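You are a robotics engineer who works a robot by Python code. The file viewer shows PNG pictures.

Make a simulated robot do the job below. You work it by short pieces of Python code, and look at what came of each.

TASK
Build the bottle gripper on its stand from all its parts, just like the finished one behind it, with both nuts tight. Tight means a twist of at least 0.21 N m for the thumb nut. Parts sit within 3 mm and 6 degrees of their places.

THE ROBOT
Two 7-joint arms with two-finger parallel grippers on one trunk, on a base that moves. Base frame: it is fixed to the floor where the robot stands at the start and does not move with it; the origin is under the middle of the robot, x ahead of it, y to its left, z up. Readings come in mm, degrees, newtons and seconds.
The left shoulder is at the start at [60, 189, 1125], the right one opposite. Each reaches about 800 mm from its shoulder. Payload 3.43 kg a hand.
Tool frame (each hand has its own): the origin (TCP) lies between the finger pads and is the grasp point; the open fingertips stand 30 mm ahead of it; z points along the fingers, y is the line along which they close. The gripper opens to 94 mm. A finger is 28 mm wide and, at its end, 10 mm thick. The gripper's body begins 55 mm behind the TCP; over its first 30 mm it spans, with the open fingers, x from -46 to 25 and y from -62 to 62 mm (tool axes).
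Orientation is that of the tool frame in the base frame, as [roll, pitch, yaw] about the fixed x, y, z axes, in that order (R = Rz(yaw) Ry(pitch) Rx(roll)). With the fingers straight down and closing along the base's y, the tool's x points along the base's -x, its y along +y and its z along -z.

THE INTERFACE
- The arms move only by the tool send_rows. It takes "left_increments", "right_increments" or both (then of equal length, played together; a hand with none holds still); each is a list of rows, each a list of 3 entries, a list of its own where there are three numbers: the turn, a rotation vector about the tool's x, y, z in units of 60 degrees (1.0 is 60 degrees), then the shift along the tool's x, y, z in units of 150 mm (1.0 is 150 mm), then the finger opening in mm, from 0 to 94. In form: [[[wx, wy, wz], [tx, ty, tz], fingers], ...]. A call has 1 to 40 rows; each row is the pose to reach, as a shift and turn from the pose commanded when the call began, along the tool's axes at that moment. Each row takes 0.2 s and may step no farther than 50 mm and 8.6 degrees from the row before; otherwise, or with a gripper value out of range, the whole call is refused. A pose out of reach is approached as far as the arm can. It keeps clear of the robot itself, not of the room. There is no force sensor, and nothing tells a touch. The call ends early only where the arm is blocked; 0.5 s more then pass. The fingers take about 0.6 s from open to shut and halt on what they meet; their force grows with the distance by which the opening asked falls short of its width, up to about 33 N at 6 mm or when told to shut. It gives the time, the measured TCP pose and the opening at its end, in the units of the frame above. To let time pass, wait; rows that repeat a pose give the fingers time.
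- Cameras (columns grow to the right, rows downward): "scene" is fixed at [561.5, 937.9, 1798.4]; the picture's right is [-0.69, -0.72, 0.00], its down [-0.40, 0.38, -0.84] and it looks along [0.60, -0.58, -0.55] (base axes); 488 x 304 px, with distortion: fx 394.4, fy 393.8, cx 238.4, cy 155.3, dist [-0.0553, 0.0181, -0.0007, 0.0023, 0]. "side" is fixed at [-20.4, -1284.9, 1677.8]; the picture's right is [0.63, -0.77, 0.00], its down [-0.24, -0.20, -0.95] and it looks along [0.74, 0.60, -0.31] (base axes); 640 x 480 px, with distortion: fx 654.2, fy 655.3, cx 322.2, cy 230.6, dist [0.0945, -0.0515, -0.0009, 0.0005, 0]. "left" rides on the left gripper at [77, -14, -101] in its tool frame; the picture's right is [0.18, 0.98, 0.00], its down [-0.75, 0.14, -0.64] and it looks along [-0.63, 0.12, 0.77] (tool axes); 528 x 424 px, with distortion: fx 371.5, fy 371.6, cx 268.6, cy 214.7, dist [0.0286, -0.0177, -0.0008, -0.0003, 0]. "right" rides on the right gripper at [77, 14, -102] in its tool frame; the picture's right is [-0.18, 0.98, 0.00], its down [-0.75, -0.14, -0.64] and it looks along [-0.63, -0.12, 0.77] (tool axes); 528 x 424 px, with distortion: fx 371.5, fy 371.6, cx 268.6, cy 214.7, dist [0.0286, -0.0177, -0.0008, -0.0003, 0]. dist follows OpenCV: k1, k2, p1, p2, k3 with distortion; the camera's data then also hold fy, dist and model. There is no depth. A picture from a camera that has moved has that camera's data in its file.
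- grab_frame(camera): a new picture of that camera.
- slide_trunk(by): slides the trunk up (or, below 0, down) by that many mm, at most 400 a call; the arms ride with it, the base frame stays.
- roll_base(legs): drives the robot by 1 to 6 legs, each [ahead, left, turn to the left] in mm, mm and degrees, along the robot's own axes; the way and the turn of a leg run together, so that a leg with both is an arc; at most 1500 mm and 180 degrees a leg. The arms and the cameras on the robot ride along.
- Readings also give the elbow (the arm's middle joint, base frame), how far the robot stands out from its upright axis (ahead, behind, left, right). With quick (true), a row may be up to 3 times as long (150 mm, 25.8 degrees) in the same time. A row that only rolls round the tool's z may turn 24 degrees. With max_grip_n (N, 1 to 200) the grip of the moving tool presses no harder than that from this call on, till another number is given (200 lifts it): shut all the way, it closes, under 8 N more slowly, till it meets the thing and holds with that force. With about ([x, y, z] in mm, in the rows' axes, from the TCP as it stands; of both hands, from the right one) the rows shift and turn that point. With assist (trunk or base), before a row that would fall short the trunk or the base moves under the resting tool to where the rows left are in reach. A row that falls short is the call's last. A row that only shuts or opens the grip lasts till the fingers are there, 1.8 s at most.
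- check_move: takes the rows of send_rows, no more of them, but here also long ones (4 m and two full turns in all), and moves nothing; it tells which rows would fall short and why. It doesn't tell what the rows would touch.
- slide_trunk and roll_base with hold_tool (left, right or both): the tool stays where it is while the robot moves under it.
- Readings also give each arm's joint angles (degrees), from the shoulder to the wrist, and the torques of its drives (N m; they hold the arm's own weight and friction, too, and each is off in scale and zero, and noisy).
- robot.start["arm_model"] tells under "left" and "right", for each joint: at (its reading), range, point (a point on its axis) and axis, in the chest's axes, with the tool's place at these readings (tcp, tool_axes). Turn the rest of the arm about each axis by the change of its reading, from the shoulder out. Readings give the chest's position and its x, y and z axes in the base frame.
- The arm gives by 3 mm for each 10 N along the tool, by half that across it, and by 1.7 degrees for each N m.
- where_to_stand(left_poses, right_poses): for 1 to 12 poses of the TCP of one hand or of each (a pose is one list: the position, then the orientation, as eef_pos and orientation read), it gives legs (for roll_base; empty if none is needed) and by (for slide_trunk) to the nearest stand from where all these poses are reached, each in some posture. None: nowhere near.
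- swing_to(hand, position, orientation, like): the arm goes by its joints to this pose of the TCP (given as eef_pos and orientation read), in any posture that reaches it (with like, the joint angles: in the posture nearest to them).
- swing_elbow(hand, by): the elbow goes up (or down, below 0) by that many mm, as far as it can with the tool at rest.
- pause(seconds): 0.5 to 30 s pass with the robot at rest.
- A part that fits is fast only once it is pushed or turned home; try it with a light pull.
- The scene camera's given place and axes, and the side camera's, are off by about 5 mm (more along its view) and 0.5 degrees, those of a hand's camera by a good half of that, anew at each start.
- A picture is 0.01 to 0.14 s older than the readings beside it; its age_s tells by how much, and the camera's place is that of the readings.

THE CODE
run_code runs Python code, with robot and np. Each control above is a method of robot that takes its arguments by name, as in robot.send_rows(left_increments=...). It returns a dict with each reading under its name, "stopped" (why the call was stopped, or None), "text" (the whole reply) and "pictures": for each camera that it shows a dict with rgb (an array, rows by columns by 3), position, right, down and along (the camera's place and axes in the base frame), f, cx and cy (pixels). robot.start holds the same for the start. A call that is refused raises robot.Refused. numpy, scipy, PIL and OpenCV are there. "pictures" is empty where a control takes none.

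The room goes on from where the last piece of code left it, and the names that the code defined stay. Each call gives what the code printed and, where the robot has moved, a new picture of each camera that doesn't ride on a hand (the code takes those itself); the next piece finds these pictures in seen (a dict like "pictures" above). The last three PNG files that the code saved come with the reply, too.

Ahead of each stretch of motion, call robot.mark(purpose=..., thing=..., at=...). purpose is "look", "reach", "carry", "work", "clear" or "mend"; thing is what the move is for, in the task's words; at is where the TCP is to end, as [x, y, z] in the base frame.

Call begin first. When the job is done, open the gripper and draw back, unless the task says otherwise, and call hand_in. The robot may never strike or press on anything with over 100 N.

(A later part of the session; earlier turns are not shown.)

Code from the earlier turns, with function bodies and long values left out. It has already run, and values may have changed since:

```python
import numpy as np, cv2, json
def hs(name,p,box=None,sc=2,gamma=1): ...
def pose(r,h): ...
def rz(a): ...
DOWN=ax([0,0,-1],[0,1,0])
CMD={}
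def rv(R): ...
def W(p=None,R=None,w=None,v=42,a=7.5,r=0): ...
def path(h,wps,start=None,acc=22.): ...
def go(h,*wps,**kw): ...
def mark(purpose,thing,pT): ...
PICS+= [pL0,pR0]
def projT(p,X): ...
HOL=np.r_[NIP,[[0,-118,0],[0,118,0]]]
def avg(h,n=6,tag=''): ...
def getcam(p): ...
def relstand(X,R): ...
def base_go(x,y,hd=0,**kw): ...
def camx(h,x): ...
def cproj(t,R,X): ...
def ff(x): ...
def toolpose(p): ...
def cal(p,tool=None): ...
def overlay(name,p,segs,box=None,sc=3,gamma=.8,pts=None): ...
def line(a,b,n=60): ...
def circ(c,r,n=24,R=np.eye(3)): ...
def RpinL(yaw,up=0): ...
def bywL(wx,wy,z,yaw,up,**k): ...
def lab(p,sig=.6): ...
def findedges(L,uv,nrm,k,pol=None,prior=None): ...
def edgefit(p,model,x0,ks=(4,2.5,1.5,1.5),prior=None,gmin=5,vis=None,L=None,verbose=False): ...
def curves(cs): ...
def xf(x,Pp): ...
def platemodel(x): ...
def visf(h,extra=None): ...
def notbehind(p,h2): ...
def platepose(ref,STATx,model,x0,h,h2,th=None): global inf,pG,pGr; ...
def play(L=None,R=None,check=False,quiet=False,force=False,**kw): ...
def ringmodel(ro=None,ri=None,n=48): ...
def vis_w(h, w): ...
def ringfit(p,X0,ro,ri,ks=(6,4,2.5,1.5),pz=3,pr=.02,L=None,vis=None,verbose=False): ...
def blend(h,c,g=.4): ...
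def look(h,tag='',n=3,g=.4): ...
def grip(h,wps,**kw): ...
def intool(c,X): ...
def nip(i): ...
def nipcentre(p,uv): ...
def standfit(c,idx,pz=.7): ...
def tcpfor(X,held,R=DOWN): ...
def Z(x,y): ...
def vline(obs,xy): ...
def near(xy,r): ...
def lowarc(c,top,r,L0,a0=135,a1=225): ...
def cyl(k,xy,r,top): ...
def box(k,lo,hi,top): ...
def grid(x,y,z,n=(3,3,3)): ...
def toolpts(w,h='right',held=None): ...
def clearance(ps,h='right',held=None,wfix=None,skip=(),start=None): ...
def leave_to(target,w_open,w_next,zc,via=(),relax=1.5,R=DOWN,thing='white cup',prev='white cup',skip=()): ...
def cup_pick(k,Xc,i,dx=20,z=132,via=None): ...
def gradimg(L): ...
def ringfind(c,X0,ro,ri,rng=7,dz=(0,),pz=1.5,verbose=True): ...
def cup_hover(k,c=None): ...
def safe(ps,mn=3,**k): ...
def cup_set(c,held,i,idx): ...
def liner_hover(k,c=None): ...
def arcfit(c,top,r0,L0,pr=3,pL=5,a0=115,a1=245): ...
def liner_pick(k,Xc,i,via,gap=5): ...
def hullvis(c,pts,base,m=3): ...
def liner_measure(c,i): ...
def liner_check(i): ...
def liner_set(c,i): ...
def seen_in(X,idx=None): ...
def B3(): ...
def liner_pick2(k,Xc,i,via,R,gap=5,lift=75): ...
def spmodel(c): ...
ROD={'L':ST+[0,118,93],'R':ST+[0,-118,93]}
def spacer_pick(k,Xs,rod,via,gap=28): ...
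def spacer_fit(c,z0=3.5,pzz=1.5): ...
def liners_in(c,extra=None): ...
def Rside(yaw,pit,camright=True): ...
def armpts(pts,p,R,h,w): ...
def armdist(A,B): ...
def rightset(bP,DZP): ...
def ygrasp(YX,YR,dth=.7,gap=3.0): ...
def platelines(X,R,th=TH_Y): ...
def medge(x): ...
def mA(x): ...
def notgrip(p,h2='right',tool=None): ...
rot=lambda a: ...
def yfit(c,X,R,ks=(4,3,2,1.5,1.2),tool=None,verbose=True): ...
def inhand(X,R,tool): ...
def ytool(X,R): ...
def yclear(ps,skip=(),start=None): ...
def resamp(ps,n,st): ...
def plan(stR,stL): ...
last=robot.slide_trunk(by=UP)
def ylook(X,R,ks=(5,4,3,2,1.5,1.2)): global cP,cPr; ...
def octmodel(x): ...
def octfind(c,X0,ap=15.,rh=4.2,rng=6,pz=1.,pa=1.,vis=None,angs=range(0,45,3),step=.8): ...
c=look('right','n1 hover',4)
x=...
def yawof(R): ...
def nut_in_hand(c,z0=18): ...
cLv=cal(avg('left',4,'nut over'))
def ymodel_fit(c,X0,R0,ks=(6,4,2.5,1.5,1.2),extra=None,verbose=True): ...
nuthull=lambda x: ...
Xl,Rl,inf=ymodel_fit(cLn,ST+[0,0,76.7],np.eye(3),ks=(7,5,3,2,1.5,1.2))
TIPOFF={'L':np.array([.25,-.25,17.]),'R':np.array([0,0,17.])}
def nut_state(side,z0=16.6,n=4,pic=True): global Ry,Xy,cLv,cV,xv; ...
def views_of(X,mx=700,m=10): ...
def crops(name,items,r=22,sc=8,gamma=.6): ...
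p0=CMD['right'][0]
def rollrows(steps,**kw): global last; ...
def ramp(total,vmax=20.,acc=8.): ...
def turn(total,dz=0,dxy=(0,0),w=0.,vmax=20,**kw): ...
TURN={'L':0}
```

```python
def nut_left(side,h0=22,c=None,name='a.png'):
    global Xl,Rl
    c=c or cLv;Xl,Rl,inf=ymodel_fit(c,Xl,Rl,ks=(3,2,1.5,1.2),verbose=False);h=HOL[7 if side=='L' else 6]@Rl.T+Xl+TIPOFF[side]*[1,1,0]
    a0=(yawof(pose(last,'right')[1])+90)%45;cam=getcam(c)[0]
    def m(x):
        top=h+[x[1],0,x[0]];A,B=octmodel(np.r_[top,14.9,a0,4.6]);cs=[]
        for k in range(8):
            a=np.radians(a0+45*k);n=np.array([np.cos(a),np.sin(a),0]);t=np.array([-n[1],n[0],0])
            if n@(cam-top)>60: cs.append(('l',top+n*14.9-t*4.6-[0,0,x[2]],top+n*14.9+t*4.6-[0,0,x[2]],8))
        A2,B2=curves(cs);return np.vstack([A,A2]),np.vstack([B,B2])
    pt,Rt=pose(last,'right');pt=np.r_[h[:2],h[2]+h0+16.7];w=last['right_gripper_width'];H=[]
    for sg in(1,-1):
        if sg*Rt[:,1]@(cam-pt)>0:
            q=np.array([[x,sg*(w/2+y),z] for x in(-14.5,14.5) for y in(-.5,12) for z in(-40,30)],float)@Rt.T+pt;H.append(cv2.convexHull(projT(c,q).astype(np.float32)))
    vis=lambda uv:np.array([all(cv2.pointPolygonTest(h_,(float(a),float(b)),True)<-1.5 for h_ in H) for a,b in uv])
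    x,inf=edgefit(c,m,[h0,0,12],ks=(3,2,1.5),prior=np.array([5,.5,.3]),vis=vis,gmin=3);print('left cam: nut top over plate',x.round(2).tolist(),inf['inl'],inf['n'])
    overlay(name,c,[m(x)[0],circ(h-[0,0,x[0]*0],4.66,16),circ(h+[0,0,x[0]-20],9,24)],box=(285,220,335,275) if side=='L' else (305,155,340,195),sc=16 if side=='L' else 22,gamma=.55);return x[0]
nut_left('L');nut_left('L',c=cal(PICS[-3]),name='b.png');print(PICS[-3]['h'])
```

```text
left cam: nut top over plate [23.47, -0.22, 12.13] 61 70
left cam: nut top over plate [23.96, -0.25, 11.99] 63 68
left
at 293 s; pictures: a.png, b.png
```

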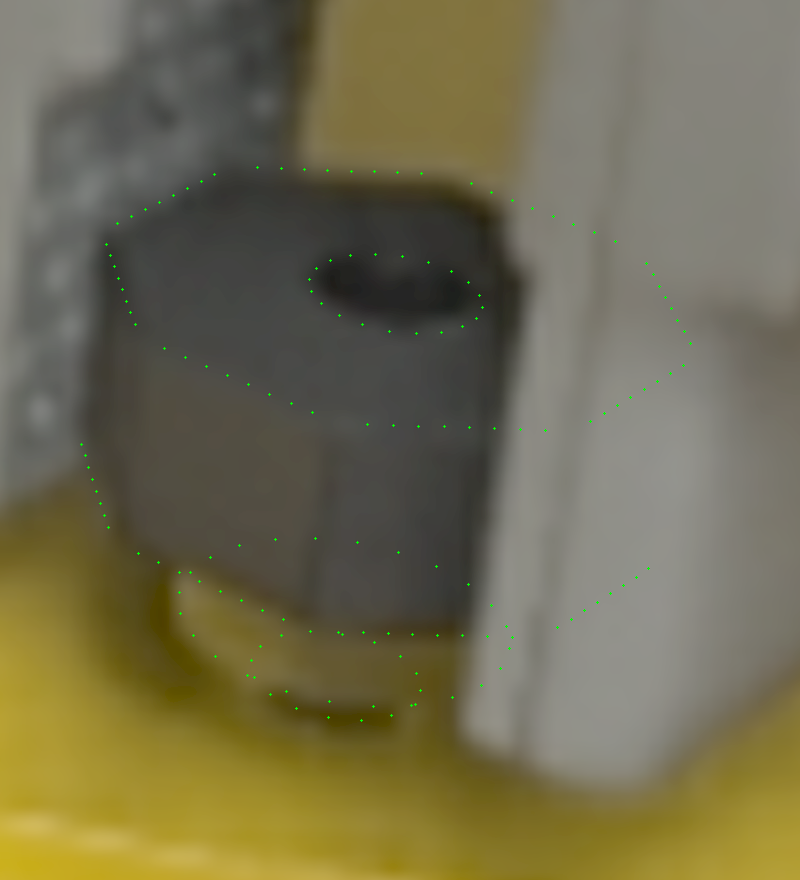

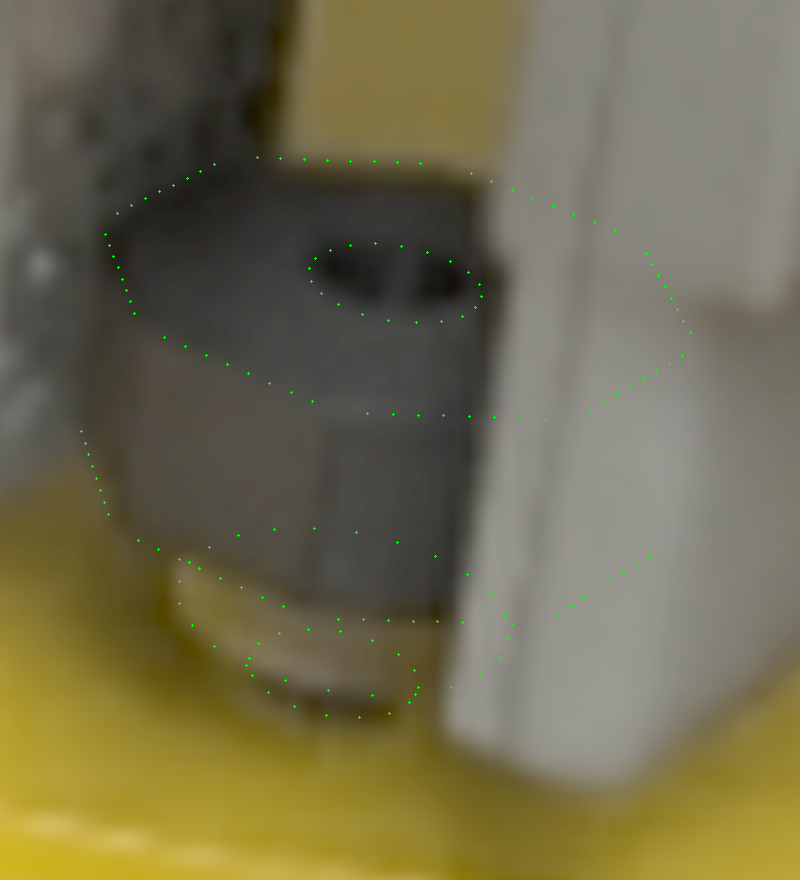

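```python
def stroke(back=315,fwd=315,up=0.,pitch=1.25,wopen=42.,dxy=(0,0),**kw):
    d0=np.array([dxy[0],dxy[1],up]);S=[(0,d0*.5,wopen)]
    S+=[(a,d0,wopen) for a in ramp(-back,23.5,11)]+[(-back,d0,0.)]
    S+=[(-back+a,d0-[0,0,pitch*a/360],0.) for a in (ramp(fwd,22,10) if fwd else [])]
    print(len(S),'rows');return rollrows(S,**kw)
stroke(up=1.0,dxy=(-.2,.1));TURN['L']+=315
e=nut_state('L');nut_left('L',22.4,name='c.png')
```

```text
33 rows
turned 0.0 lag 0.1 err [-0.3 -0.1 -2.1] w 28.3 q7 155.6 tq [-0.55, -9.06, -7.78, -2.79, 0.15, 0.12, -0.03]
nut in tool [-1.77, -0.5, 16.63] angle 0.66 40 49
edges 92 of 340 med res 0.15 inl 87
nut top - rod xy, above plate [-1.59, -1.09, 19.69] hole [ -2.4 117.2 964. ] tilt [0.5, 0.31, -0.15]
left cam: nut top over plate [22.59, -0.32, 12.05] 66 70
at 301 s; pictures: scene, side, a.png, b.png, c.png
```

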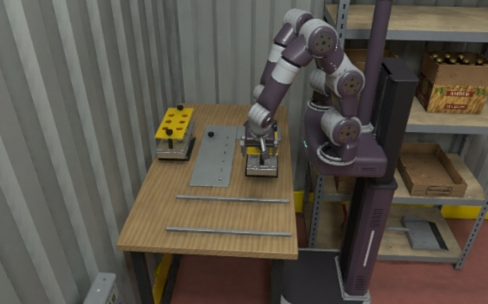

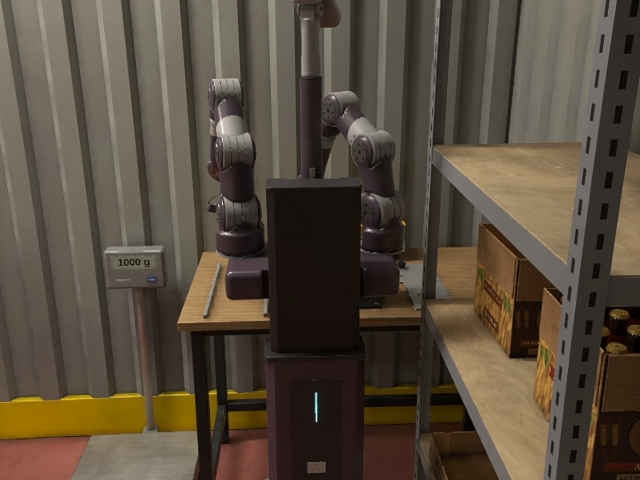

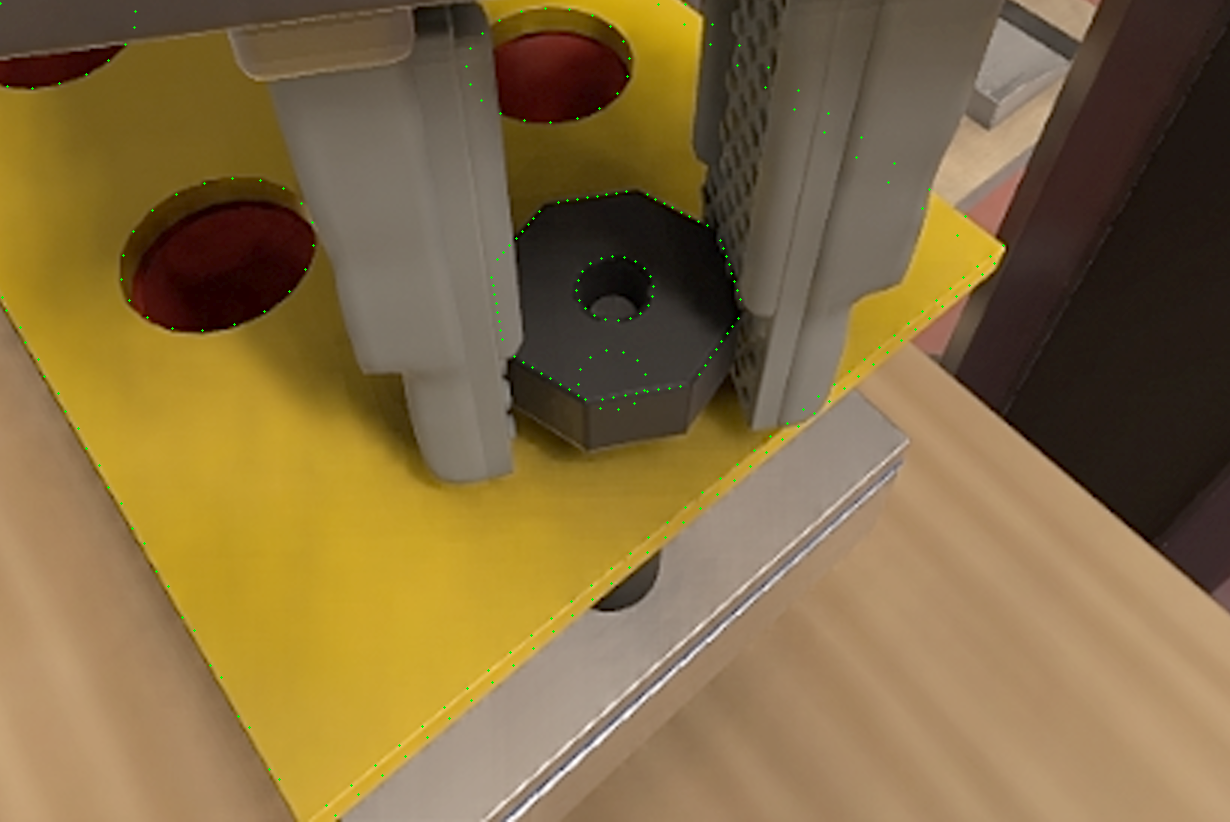

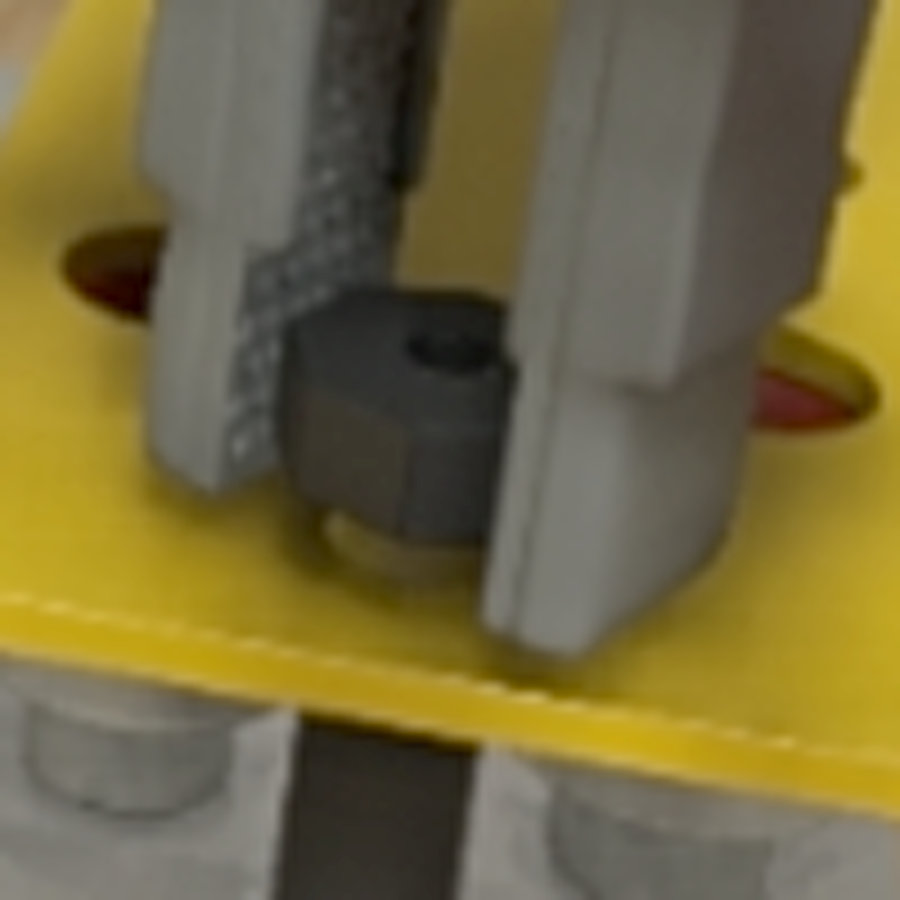

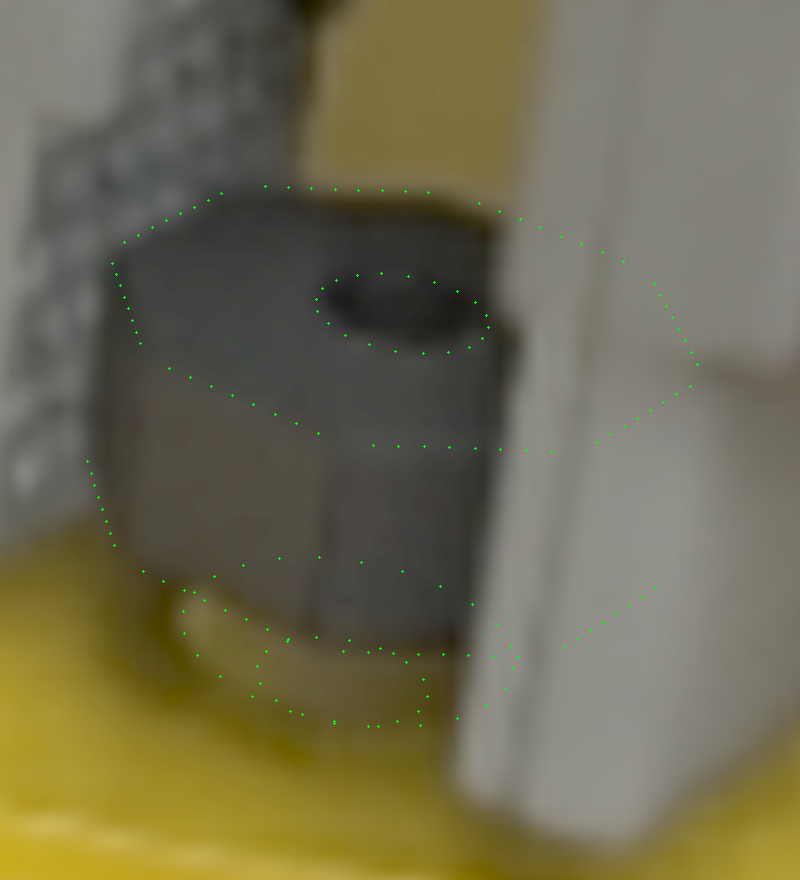

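```python
stroke(up=2.2);TURN['L']+=315
e=nut_state('L',17);nut_left('L',21.5,name='c.png')
```

```text
33 rows
turned 0.0 lag -0.0 err [ 1.6 -0.3 -1.8] w 28.3 q7 155.9 tq [-0.9, -9.46, -7.97, -3.25, 0.13, -0.1, 0.06]
nut in tool [-2.16, -0.5, 19.17] angle 1.06 40 50
edges 93 of 340 med res 0.13 inl 90
nut top - rod xy, above plate [-1.54, -1.13, 18.62] hole [ -1.7 116.6 964.3] tilt [0.52, 0.31, -0.19]
left cam: nut top over plate [21.12, -0.01, 12.03] 63 67
at 308 s; pictures: scene, side, a.png, b.png, c.png
```

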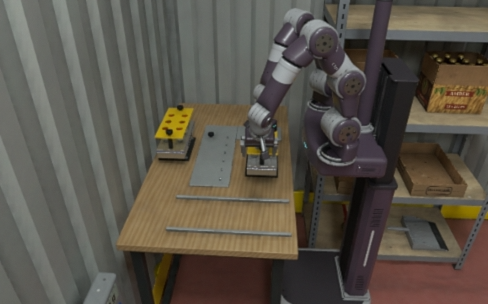

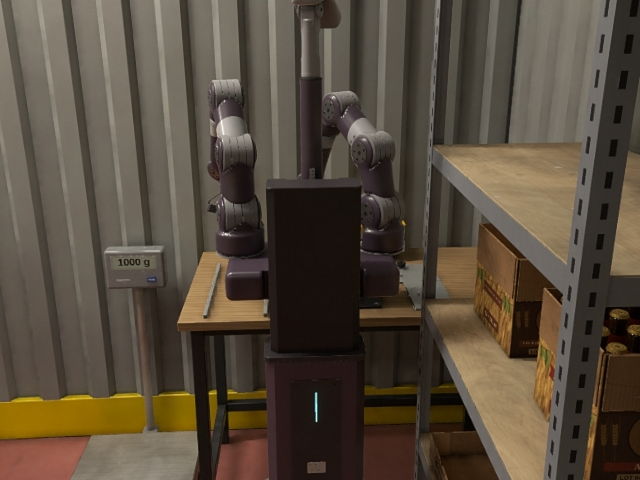

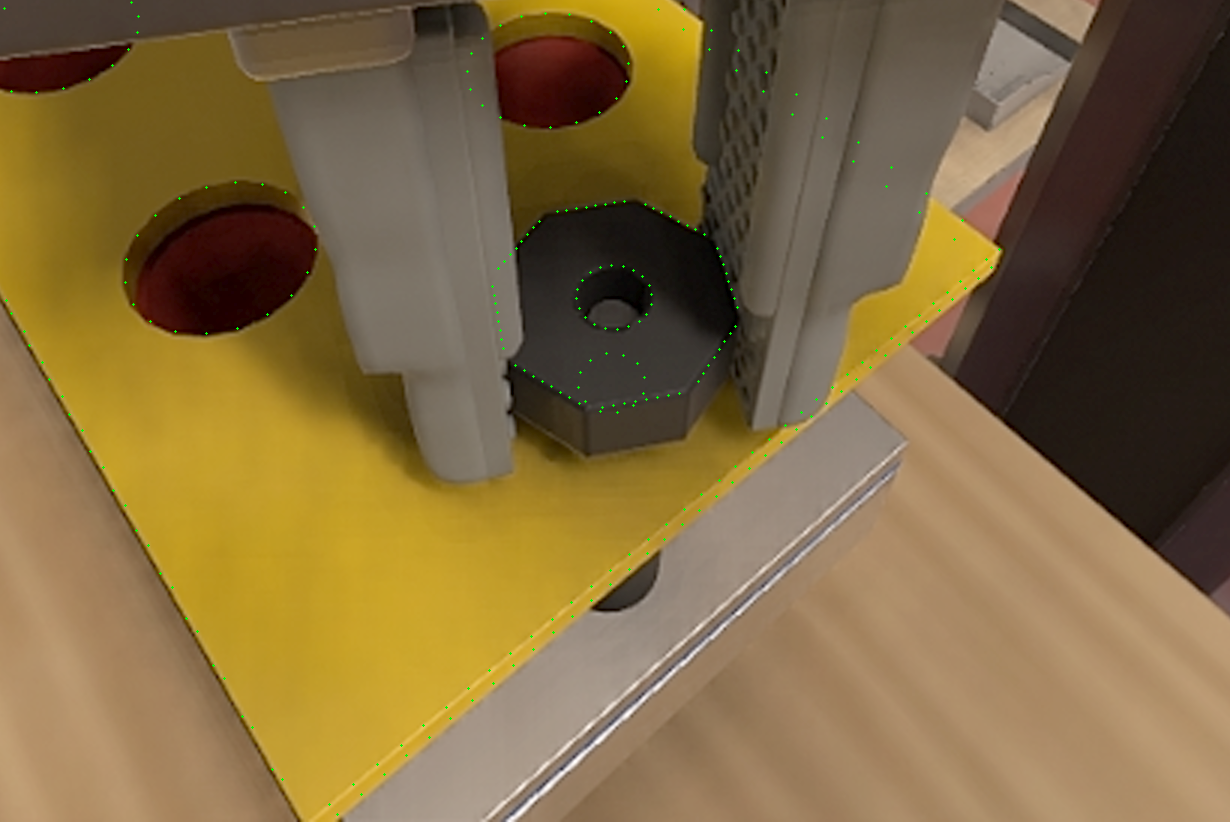

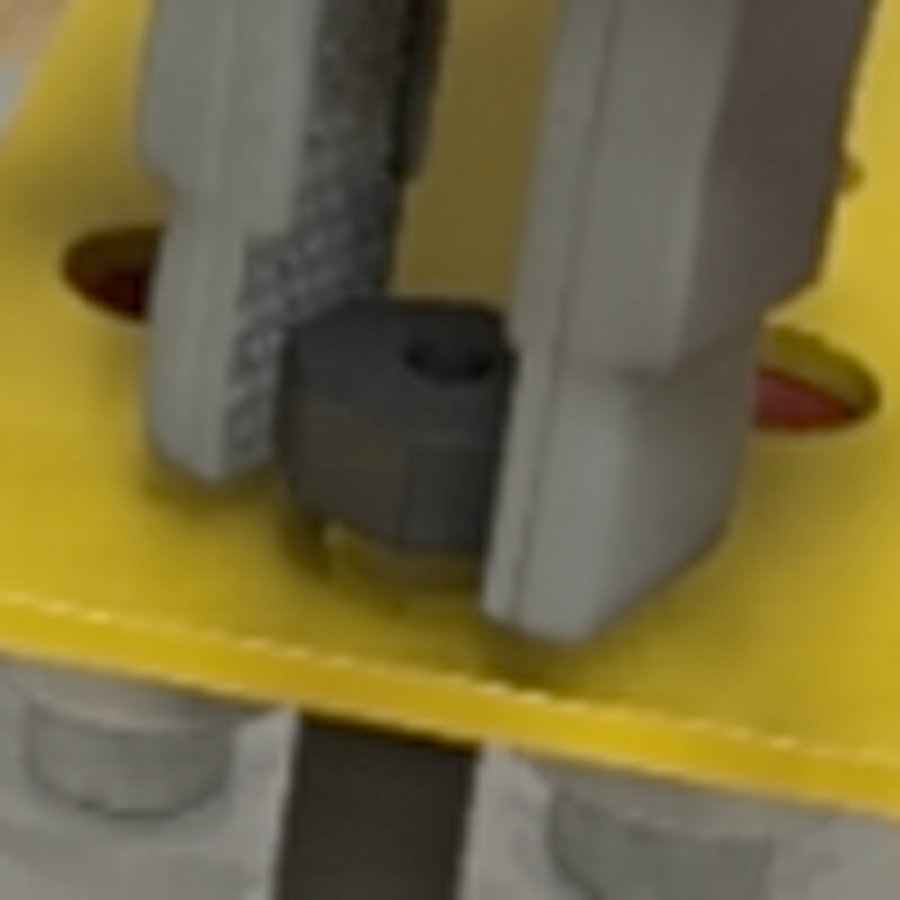

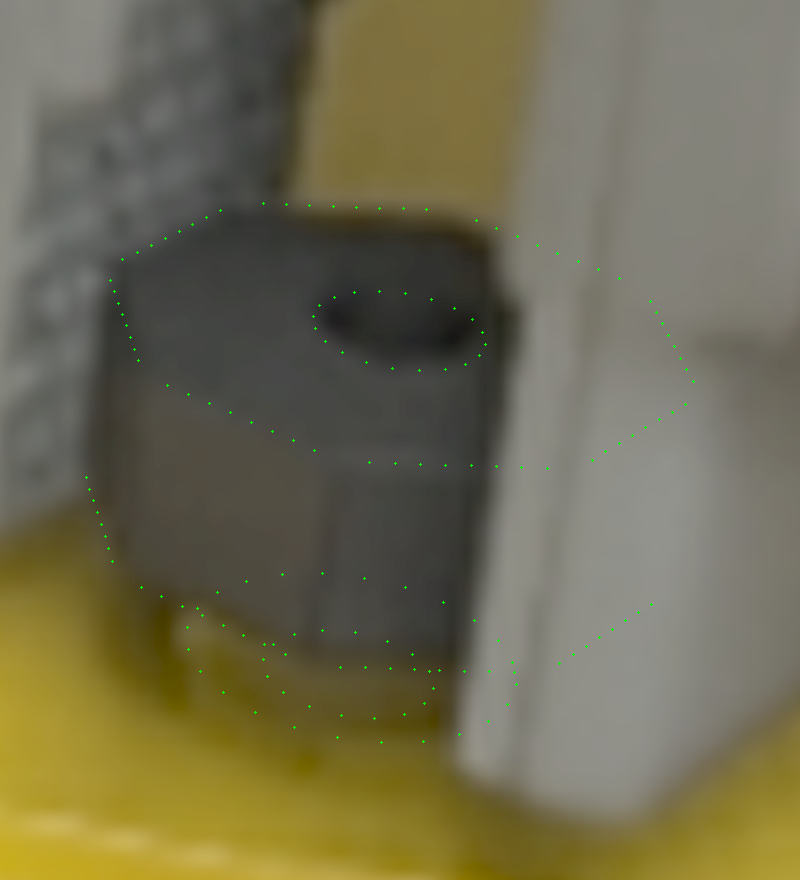

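```python
def tq7():
    r=last;return [r[k_] for k_ in r if k_.startswith('right') and 'torque' in k_][0][6]
def q7(): return last['right_joint angles'][6]
stroke(fwd=180,up=1.0,max_grip_n=20);TURN['L']+=180
while abs(tq7())<.13 and q7()<115:
    turn(45,dz=-.16,vmax=16);TURN['L']+=45
print(TURN)
e=nut_state('L',17);nut_left('L',20.3,name='c.png')
```

```text
27 rows
turned -135.0 lag -0.0 err [ 1.8 -0.4 -2. ] w 29.0 q7 21.0 tq [-1.17, -9.73, -6.79, -1.36, 0.31, 0.33, 0.04]
turned 45.0 lag 0.1 err [ 1.9 -0.5 -2. ] w 29.0 q7 65.7 tq [-1.44, -9.93, -7.39, -1.92, 0.17, 0.09, 0.04]
turned 45.0 lag 0.1 err [ 1.7 -0.7 -2. ] w 29.0 q7 110.3 tq [-0.89, -9.83, -7.97, -2.89, 0.11, -0.08, 0.09]
turned 45.0 lag -0.5 err [ 1.5 -0.8 -2. ] w 29.0 q7 155.5 tq [-0.93, -9.44, -7.96, -3.07, 0.23, -0.29, -0.05]
{'L': 1260}
nut in tool [-1.68, -0.39, 20.01] angle 0.85 50 53
edges 93 of 340 med res 0.09 inl 83
nut top - rod xy, above plate [-1.52, -1.35, 17.4] hole [ -1.  116.6 964. ] tilt [0.44, 0.28, -0.46]
left cam: nut top over plate [19.98, -0.05, 12.13] 68 72
at 318 s; pictures: scene, side, a.png, b.png, c.png
```

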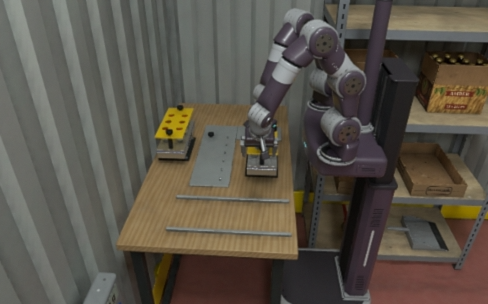

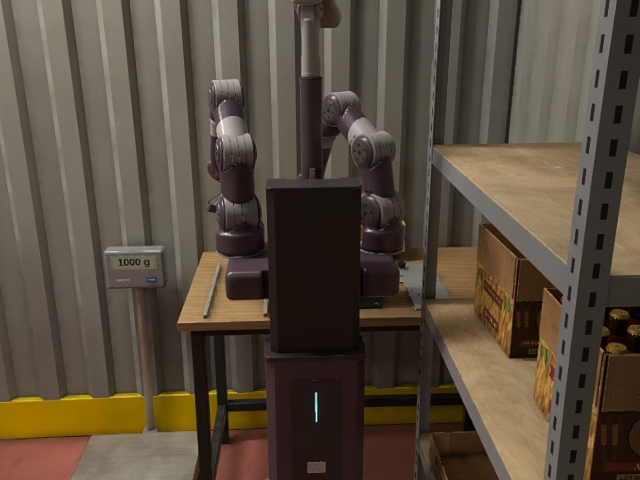

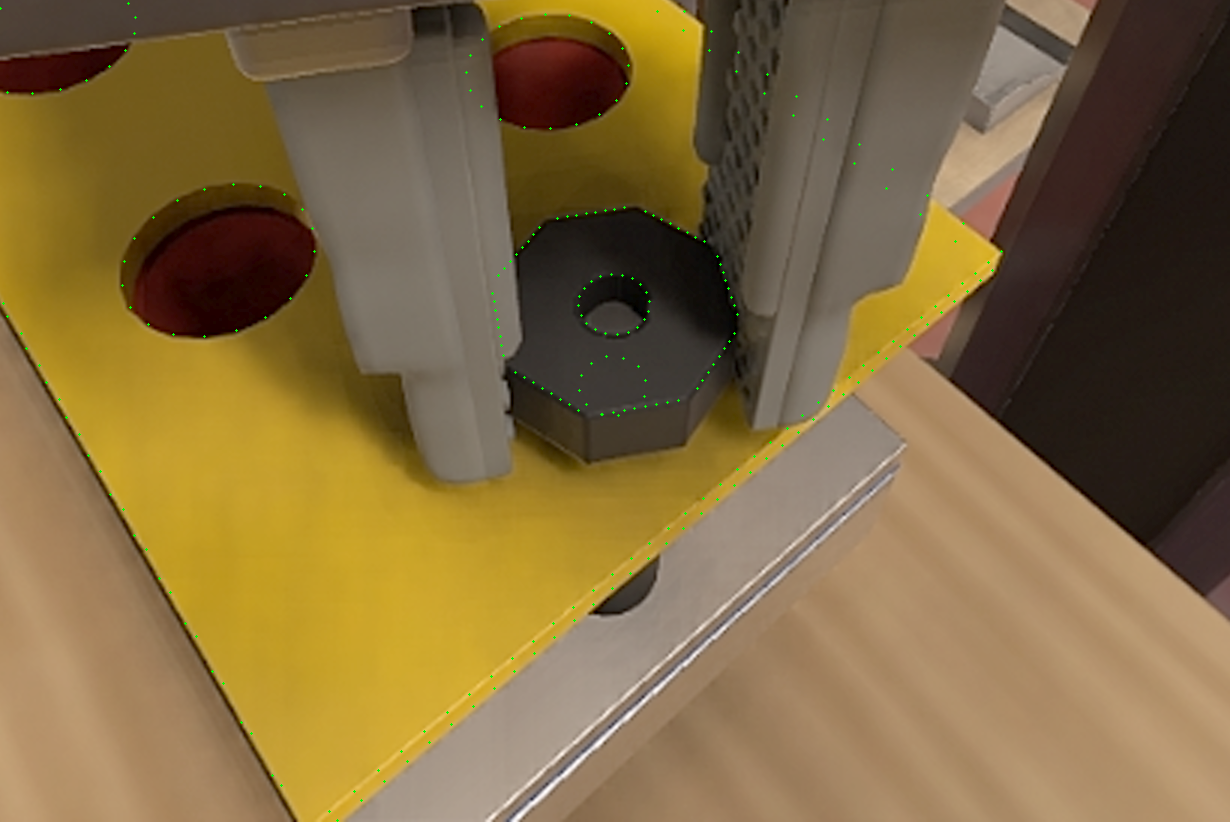

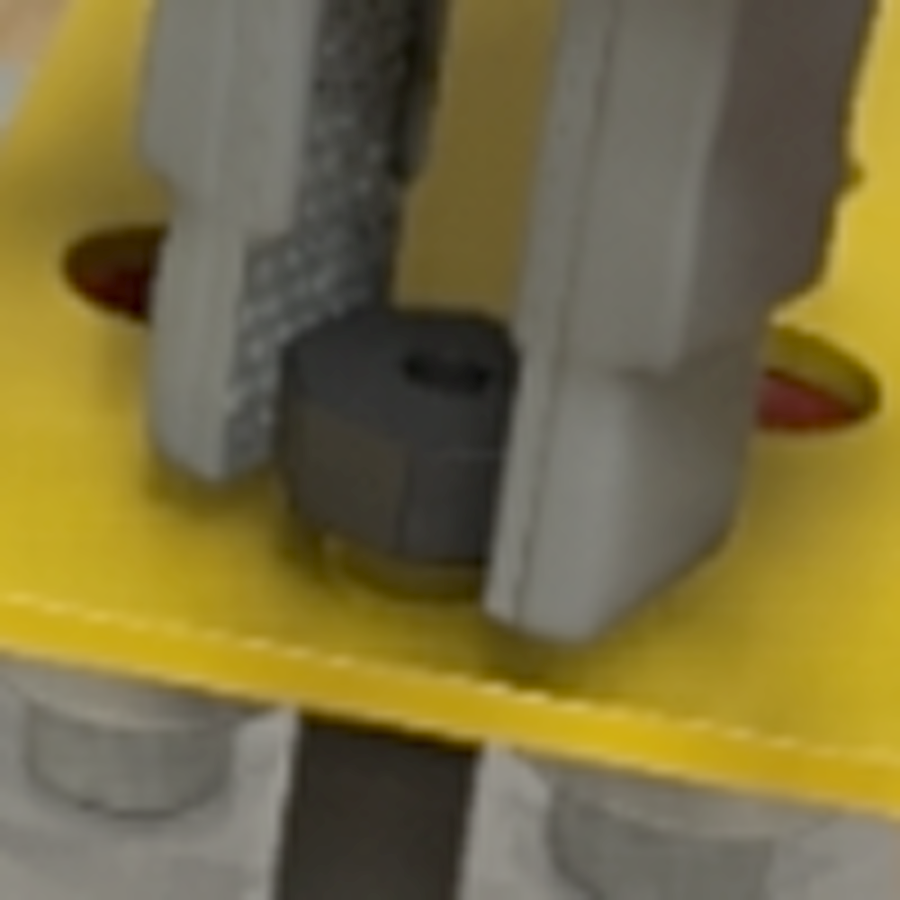

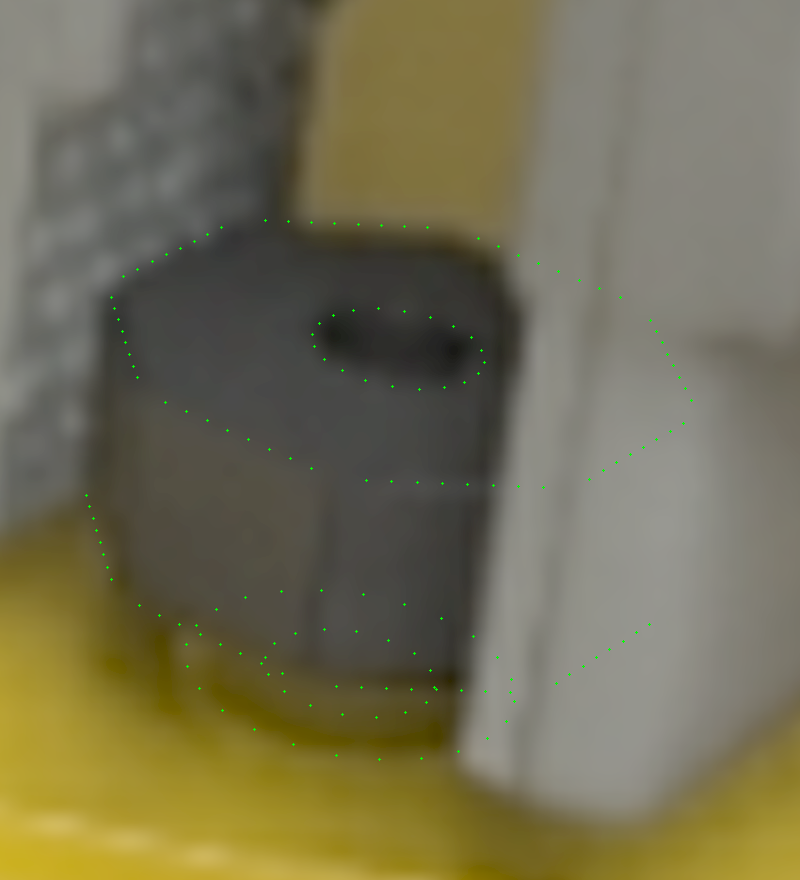

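```python
stroke(back=270,fwd=30,up=0.,dxy=(-.2,0));TURN['L']+=30
while abs(tq7())<.13 and q7()<135:
    turn(30,dz=-.1,vmax=14);TURN['L']+=30
print(TURN)
e=nut_state('L',18)
```

```text
18 rows
turned -240.0 lag -0.0 err [ 0.3 -0.3 -3.1] w 29.2 q7 -84.0 tq [-0.92, -9.77, -7.86, -2.86, 0.11, -0.16, 0.04]
turned 30.0 lag -0.1 err [ 0.5 -0.2 -3.1] w 29.2 q7 -54.1 tq [0.11, -10.51, -8.15, -2.66, -0.11, 0.15, 0.03]
turned 30.0 lag -0.1 err [ 0.7 -0.2 -3.1] w 29.2 q7 -24.0 tq [-1.17, -8.8, -7.04, -1.99, 0.09, 0.36, 0.06]
turned 30.0 lag 0.0 err [ 1.6 -0.8 -1.6] w 29.2 q7 5.4 tq [-0.67, -9.54, -6.69, -1.16, 0.15, 0.5, 0.06]
turned 30.0 lag -0.0 err [ 1.7 -1.  -1.5] w 29.2 q7 35.2 tq [-1.36, -9.59, -6.97, -1.59, 0.35, 0.34, 0.09]
turned 30.0 lag 0.1 err [ 1.6 -1.3 -1.5] w 29.2 q7 65.0 tq [-1.32, -9.59, -7.15, -1.88, 0.36, 0.23, 0.14]
{'L': 1440}
nut in tool [-2.46, -0.52, 20.77] angle -0.56 44 51
edges 100 of 340 med res 0.12 inl 94
nut top - rod xy, above plate [2.59, -1.69, 15.83] hole [ -2.8 117.1 965.1] tilt [-0.3, 0.28, -0.23]
at 328 s; pictures: scene, side, a.png, b.png
```

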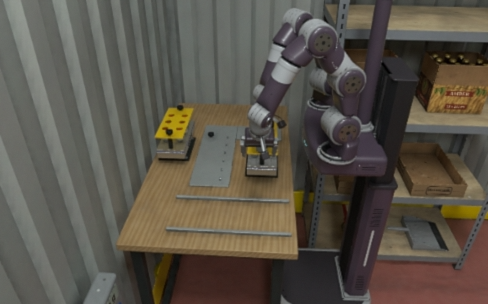

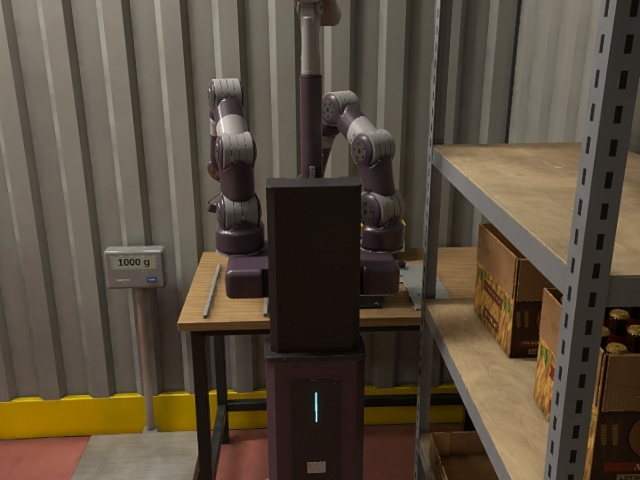

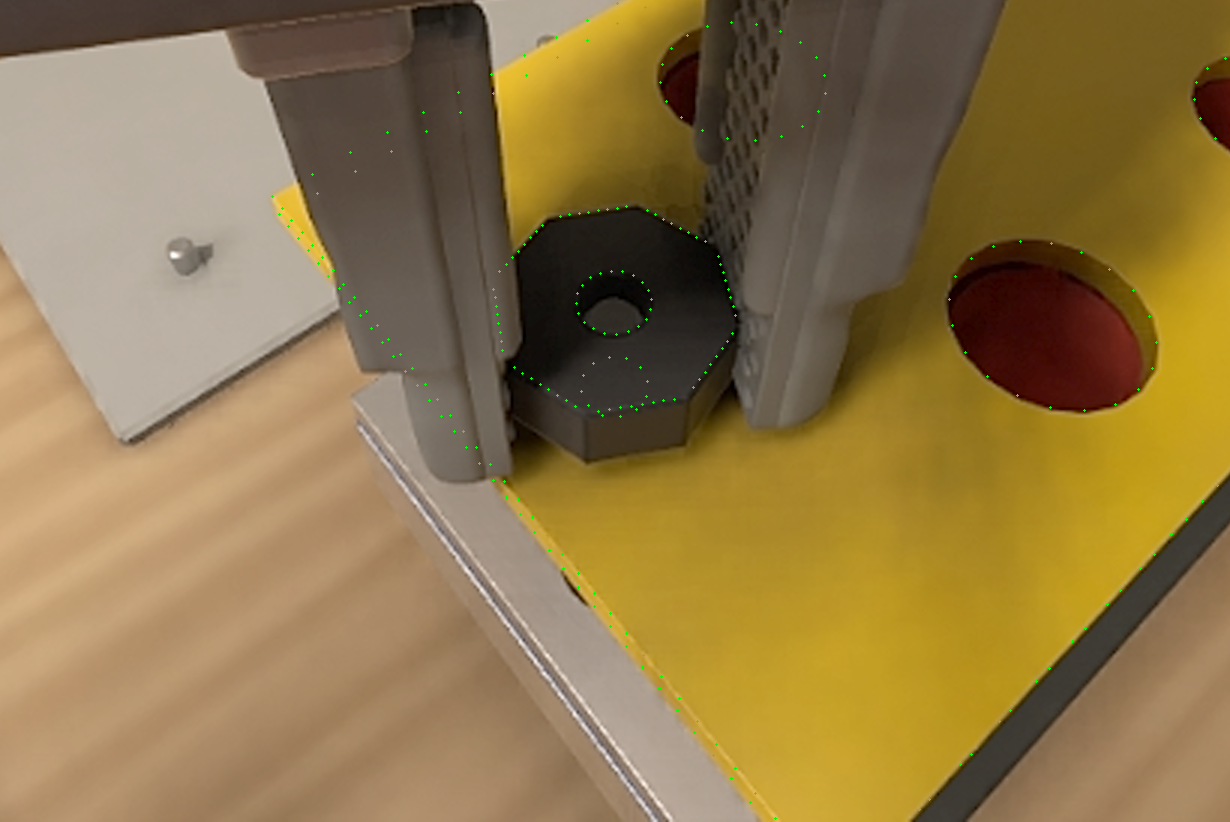

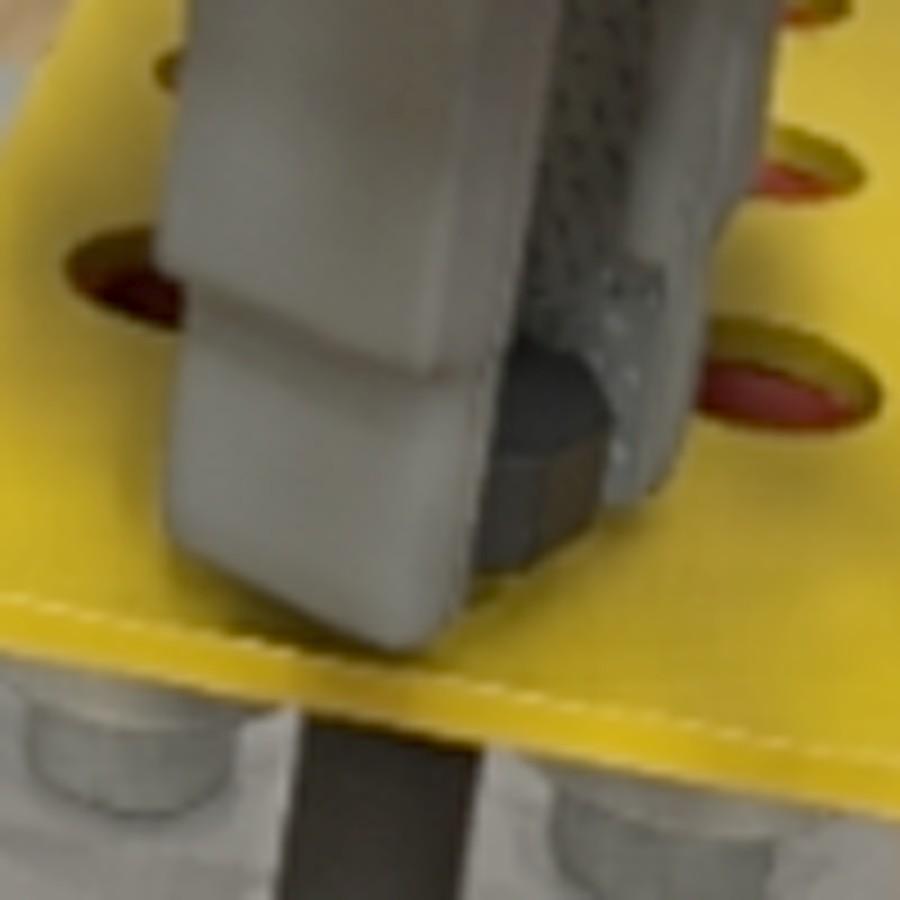

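```python
while tq7()<.33 and q7()<146 and last['right_gripper_width']<30.2:
    turn(20,dz=-.05,vmax=10);TURN['L']+=20
print(TURN)
e=nut_state('L',18)
```

```text
turned 20.0 lag 0.1 err [ 1.3 -1.7 -3. ] w 29.2 q7 85.0 tq [-1.21, -8.92, -7.34, -2.08, 0.46, 0.52, 0.17]
turned 20.0 lag 0.2 err [ 1.  -1.8 -2.9] w 29.2 q7 105.1 tq [-0.09, -9.1, -7.6, -2.79, 0.13, -0.15, 0.22]
turned 20.0 lag 0.3 err [ 0.8 -1.7 -3. ] w 29.2 q7 125.5 tq [-1.31, -9.58, -7.26, -2.05, 0.51, 0.27, 0.26]
turned 20.0 lag 0.5 err [ 0.8 -1.6 -2.9] w 29.1 q7 145.4 tq [-0.73, -10.28, -8.41, -3.07, 0.41, -0.05, 0.32]
turned 20.0 lag 0.6 err [ 0.9 -0.  -1.8] w 29.1 q7 165.3 tq [-0.54, -10.65, -9.02, -3.51, 0.36, -0.24, 0.37]
{'L': 1540}
nut in tool [-1.86, -0.53, 19.89] angle 0.82 44 51
edges 88 of 340 med res 0.08 inl 83
nut top - rod xy, above plate [-2.05, -1.51, 16.22] hole [ -2.1 118.  964.4] tilt [0.47, -0.02, -0.26]
at 333 s; pictures: scene, side, a.png, b.png
```

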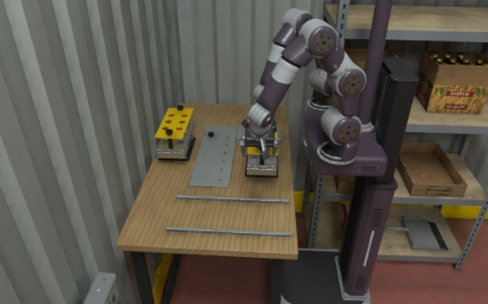

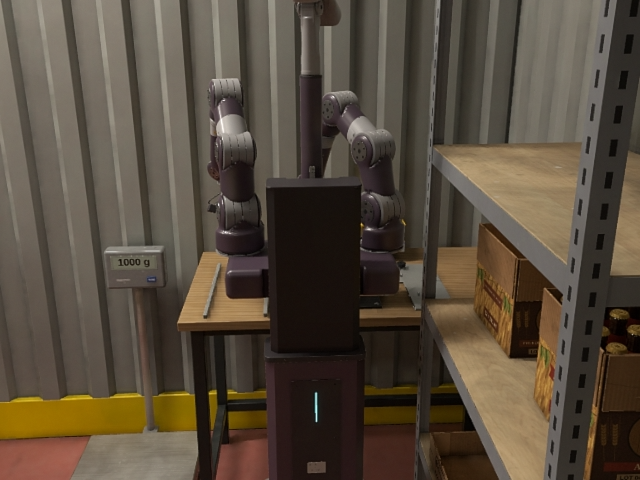

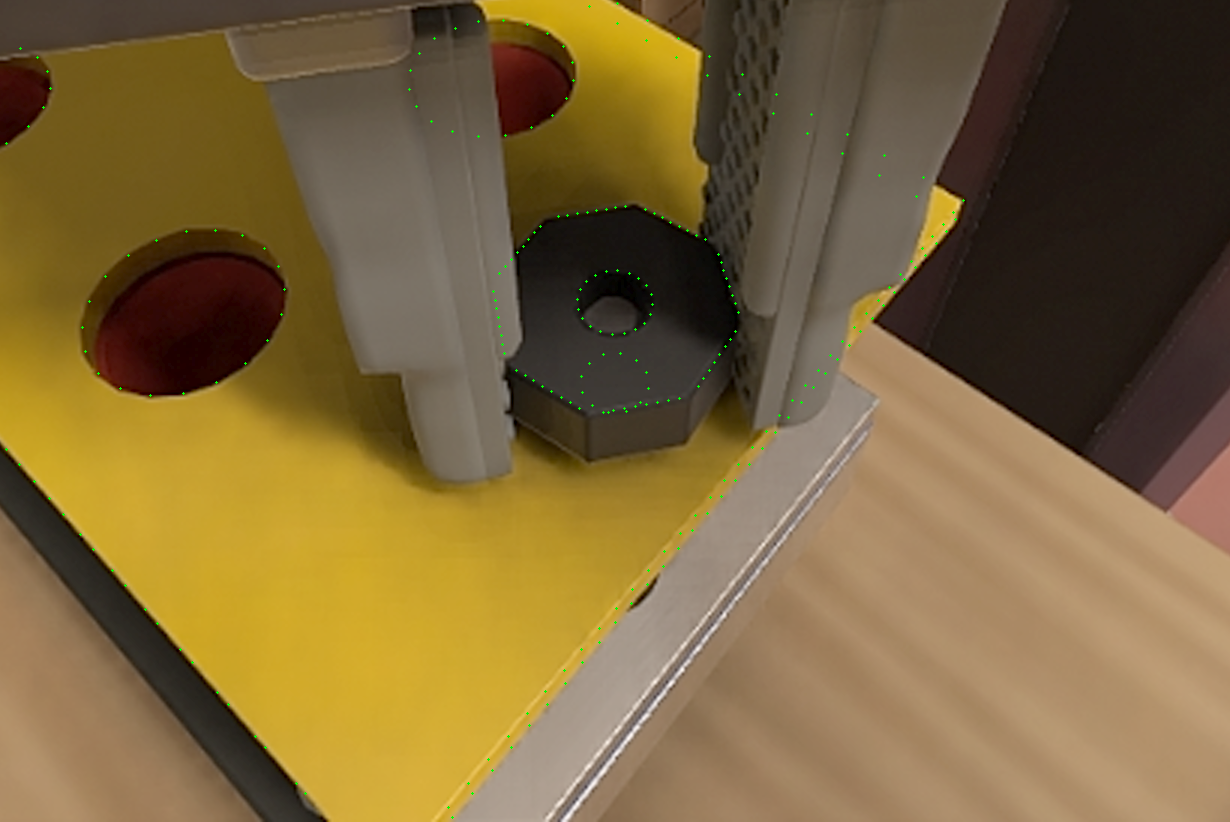

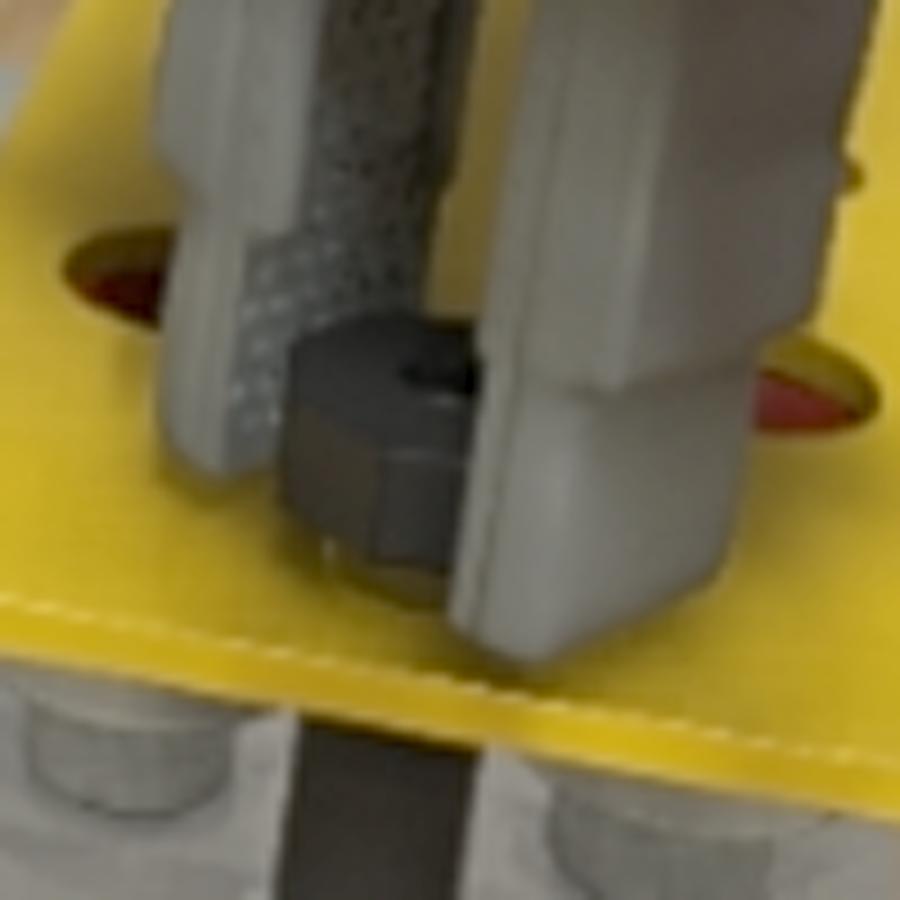

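```python
AP=14.85
def rollsteps(ps,start=None):
    p0,R0,_=start or CMD['right'];a=0;Rp=R0;S=[]
    for p,R,w in ps:
        a+=np.degrees(rv(Rp.T@R))[2];Rp=R;S.append((a,p-p0,w))
    return S
def rollcheck(S):
    R0=CMD['right'][1]
    return robot.check_move(right_increments=[[[0.,0.,float(a)/60],[float(v) for v in R0.T@np.array(d,float)/150],float(w)] for a,d,w in S])['text']
p0,R0,_=CMD['right'];y0=yawof(R0);print(y0,np.degrees(rv(R0@(rz(y0)@DOWN).T)))
Ry_=lambda y:R0@rz(-(y-y0))
st=(p0+[0,0,.5],R0,42.);cyl('nutL',ROD['L'],16.2,985)
ps=path('right',[W(p0+[0,0,32],v=24,r=14),W([120,-50,1030],Ry_(-50),50,a=18,r=60),W([246,-208,950],Ry_(22.7),a=18,r=40),W([249.7,-214,890],v=26)],start=st)
safe(ps,start=st,skip=('nutL','rodL','yel'));print(clearance(ps[2:],start=ps[1]),len(ps))
S=rollsteps([st]+ps);t=rollcheck(S);print(t);assert 'every row' in t
mark('clear','thumb nut',st[0]);rollrows(S[:1],max_grip_n=200)
cLv=cal(avg('left',3,'nut L tight'))
mark('reach','thumb nut',[250.7,-214,864.5]);rollrows(rollsteps(ps))
c=look('right','n2 hover',4)
x,inf=octfind(c,[250.7,-214,847.5],ap=AP,rh=4.6,rng=7,pz=2,pa=.005,angs=(20,23,26));print(x.round(2),inf['inl'],inf['n']);Xn=x
overlay('a.png',c,[octmodel(x)[0]],box=(160,180,380,424),sc=4,gamma=.6)
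cLn2=cal(avg('left',4,'rods'));hs('b.png',cLn2,(200,140,420,400),4,.7)
```

```text
-129.0 [ 0.  0. -0.]
  clear [(16.9, 'n2'), (17.6, 'model'), (20.4, 'l5'), (20.9, 'spL')]
[(16.9, 'n2'), (17.6, 'model'), (18.9, 'nutL'), (22.0, 'rodL')] 15
every row is in reach
turned 0.0 lag 0.0 err [-0.3 -0.6 -1.2] w 42.1 q7 165.8 tq [-0.39, -9.37, -7.38, -2.23, -0.04, -0.01, 0.05]
Traceback (most recent call last):
  File "code166", line 18, in <module>
    mark('reach','thumb nut',[250.7,-214,864.5]);rollrows(rollsteps(ps))
                                                 ~~~~~~~~^^^^^^^^^^^^^^^
  File "code158", line 5, in rollrows
    r=robot.send_rows(right_increments=rows,**kw);last=r;a,d,w=steps[-1];CMD['right']=(p0+np.array(d,float),R0@rz(a),w)
Refused: row 3 steps farther than a row can; nothing moved
at 333 s; pictures: scene, side
```

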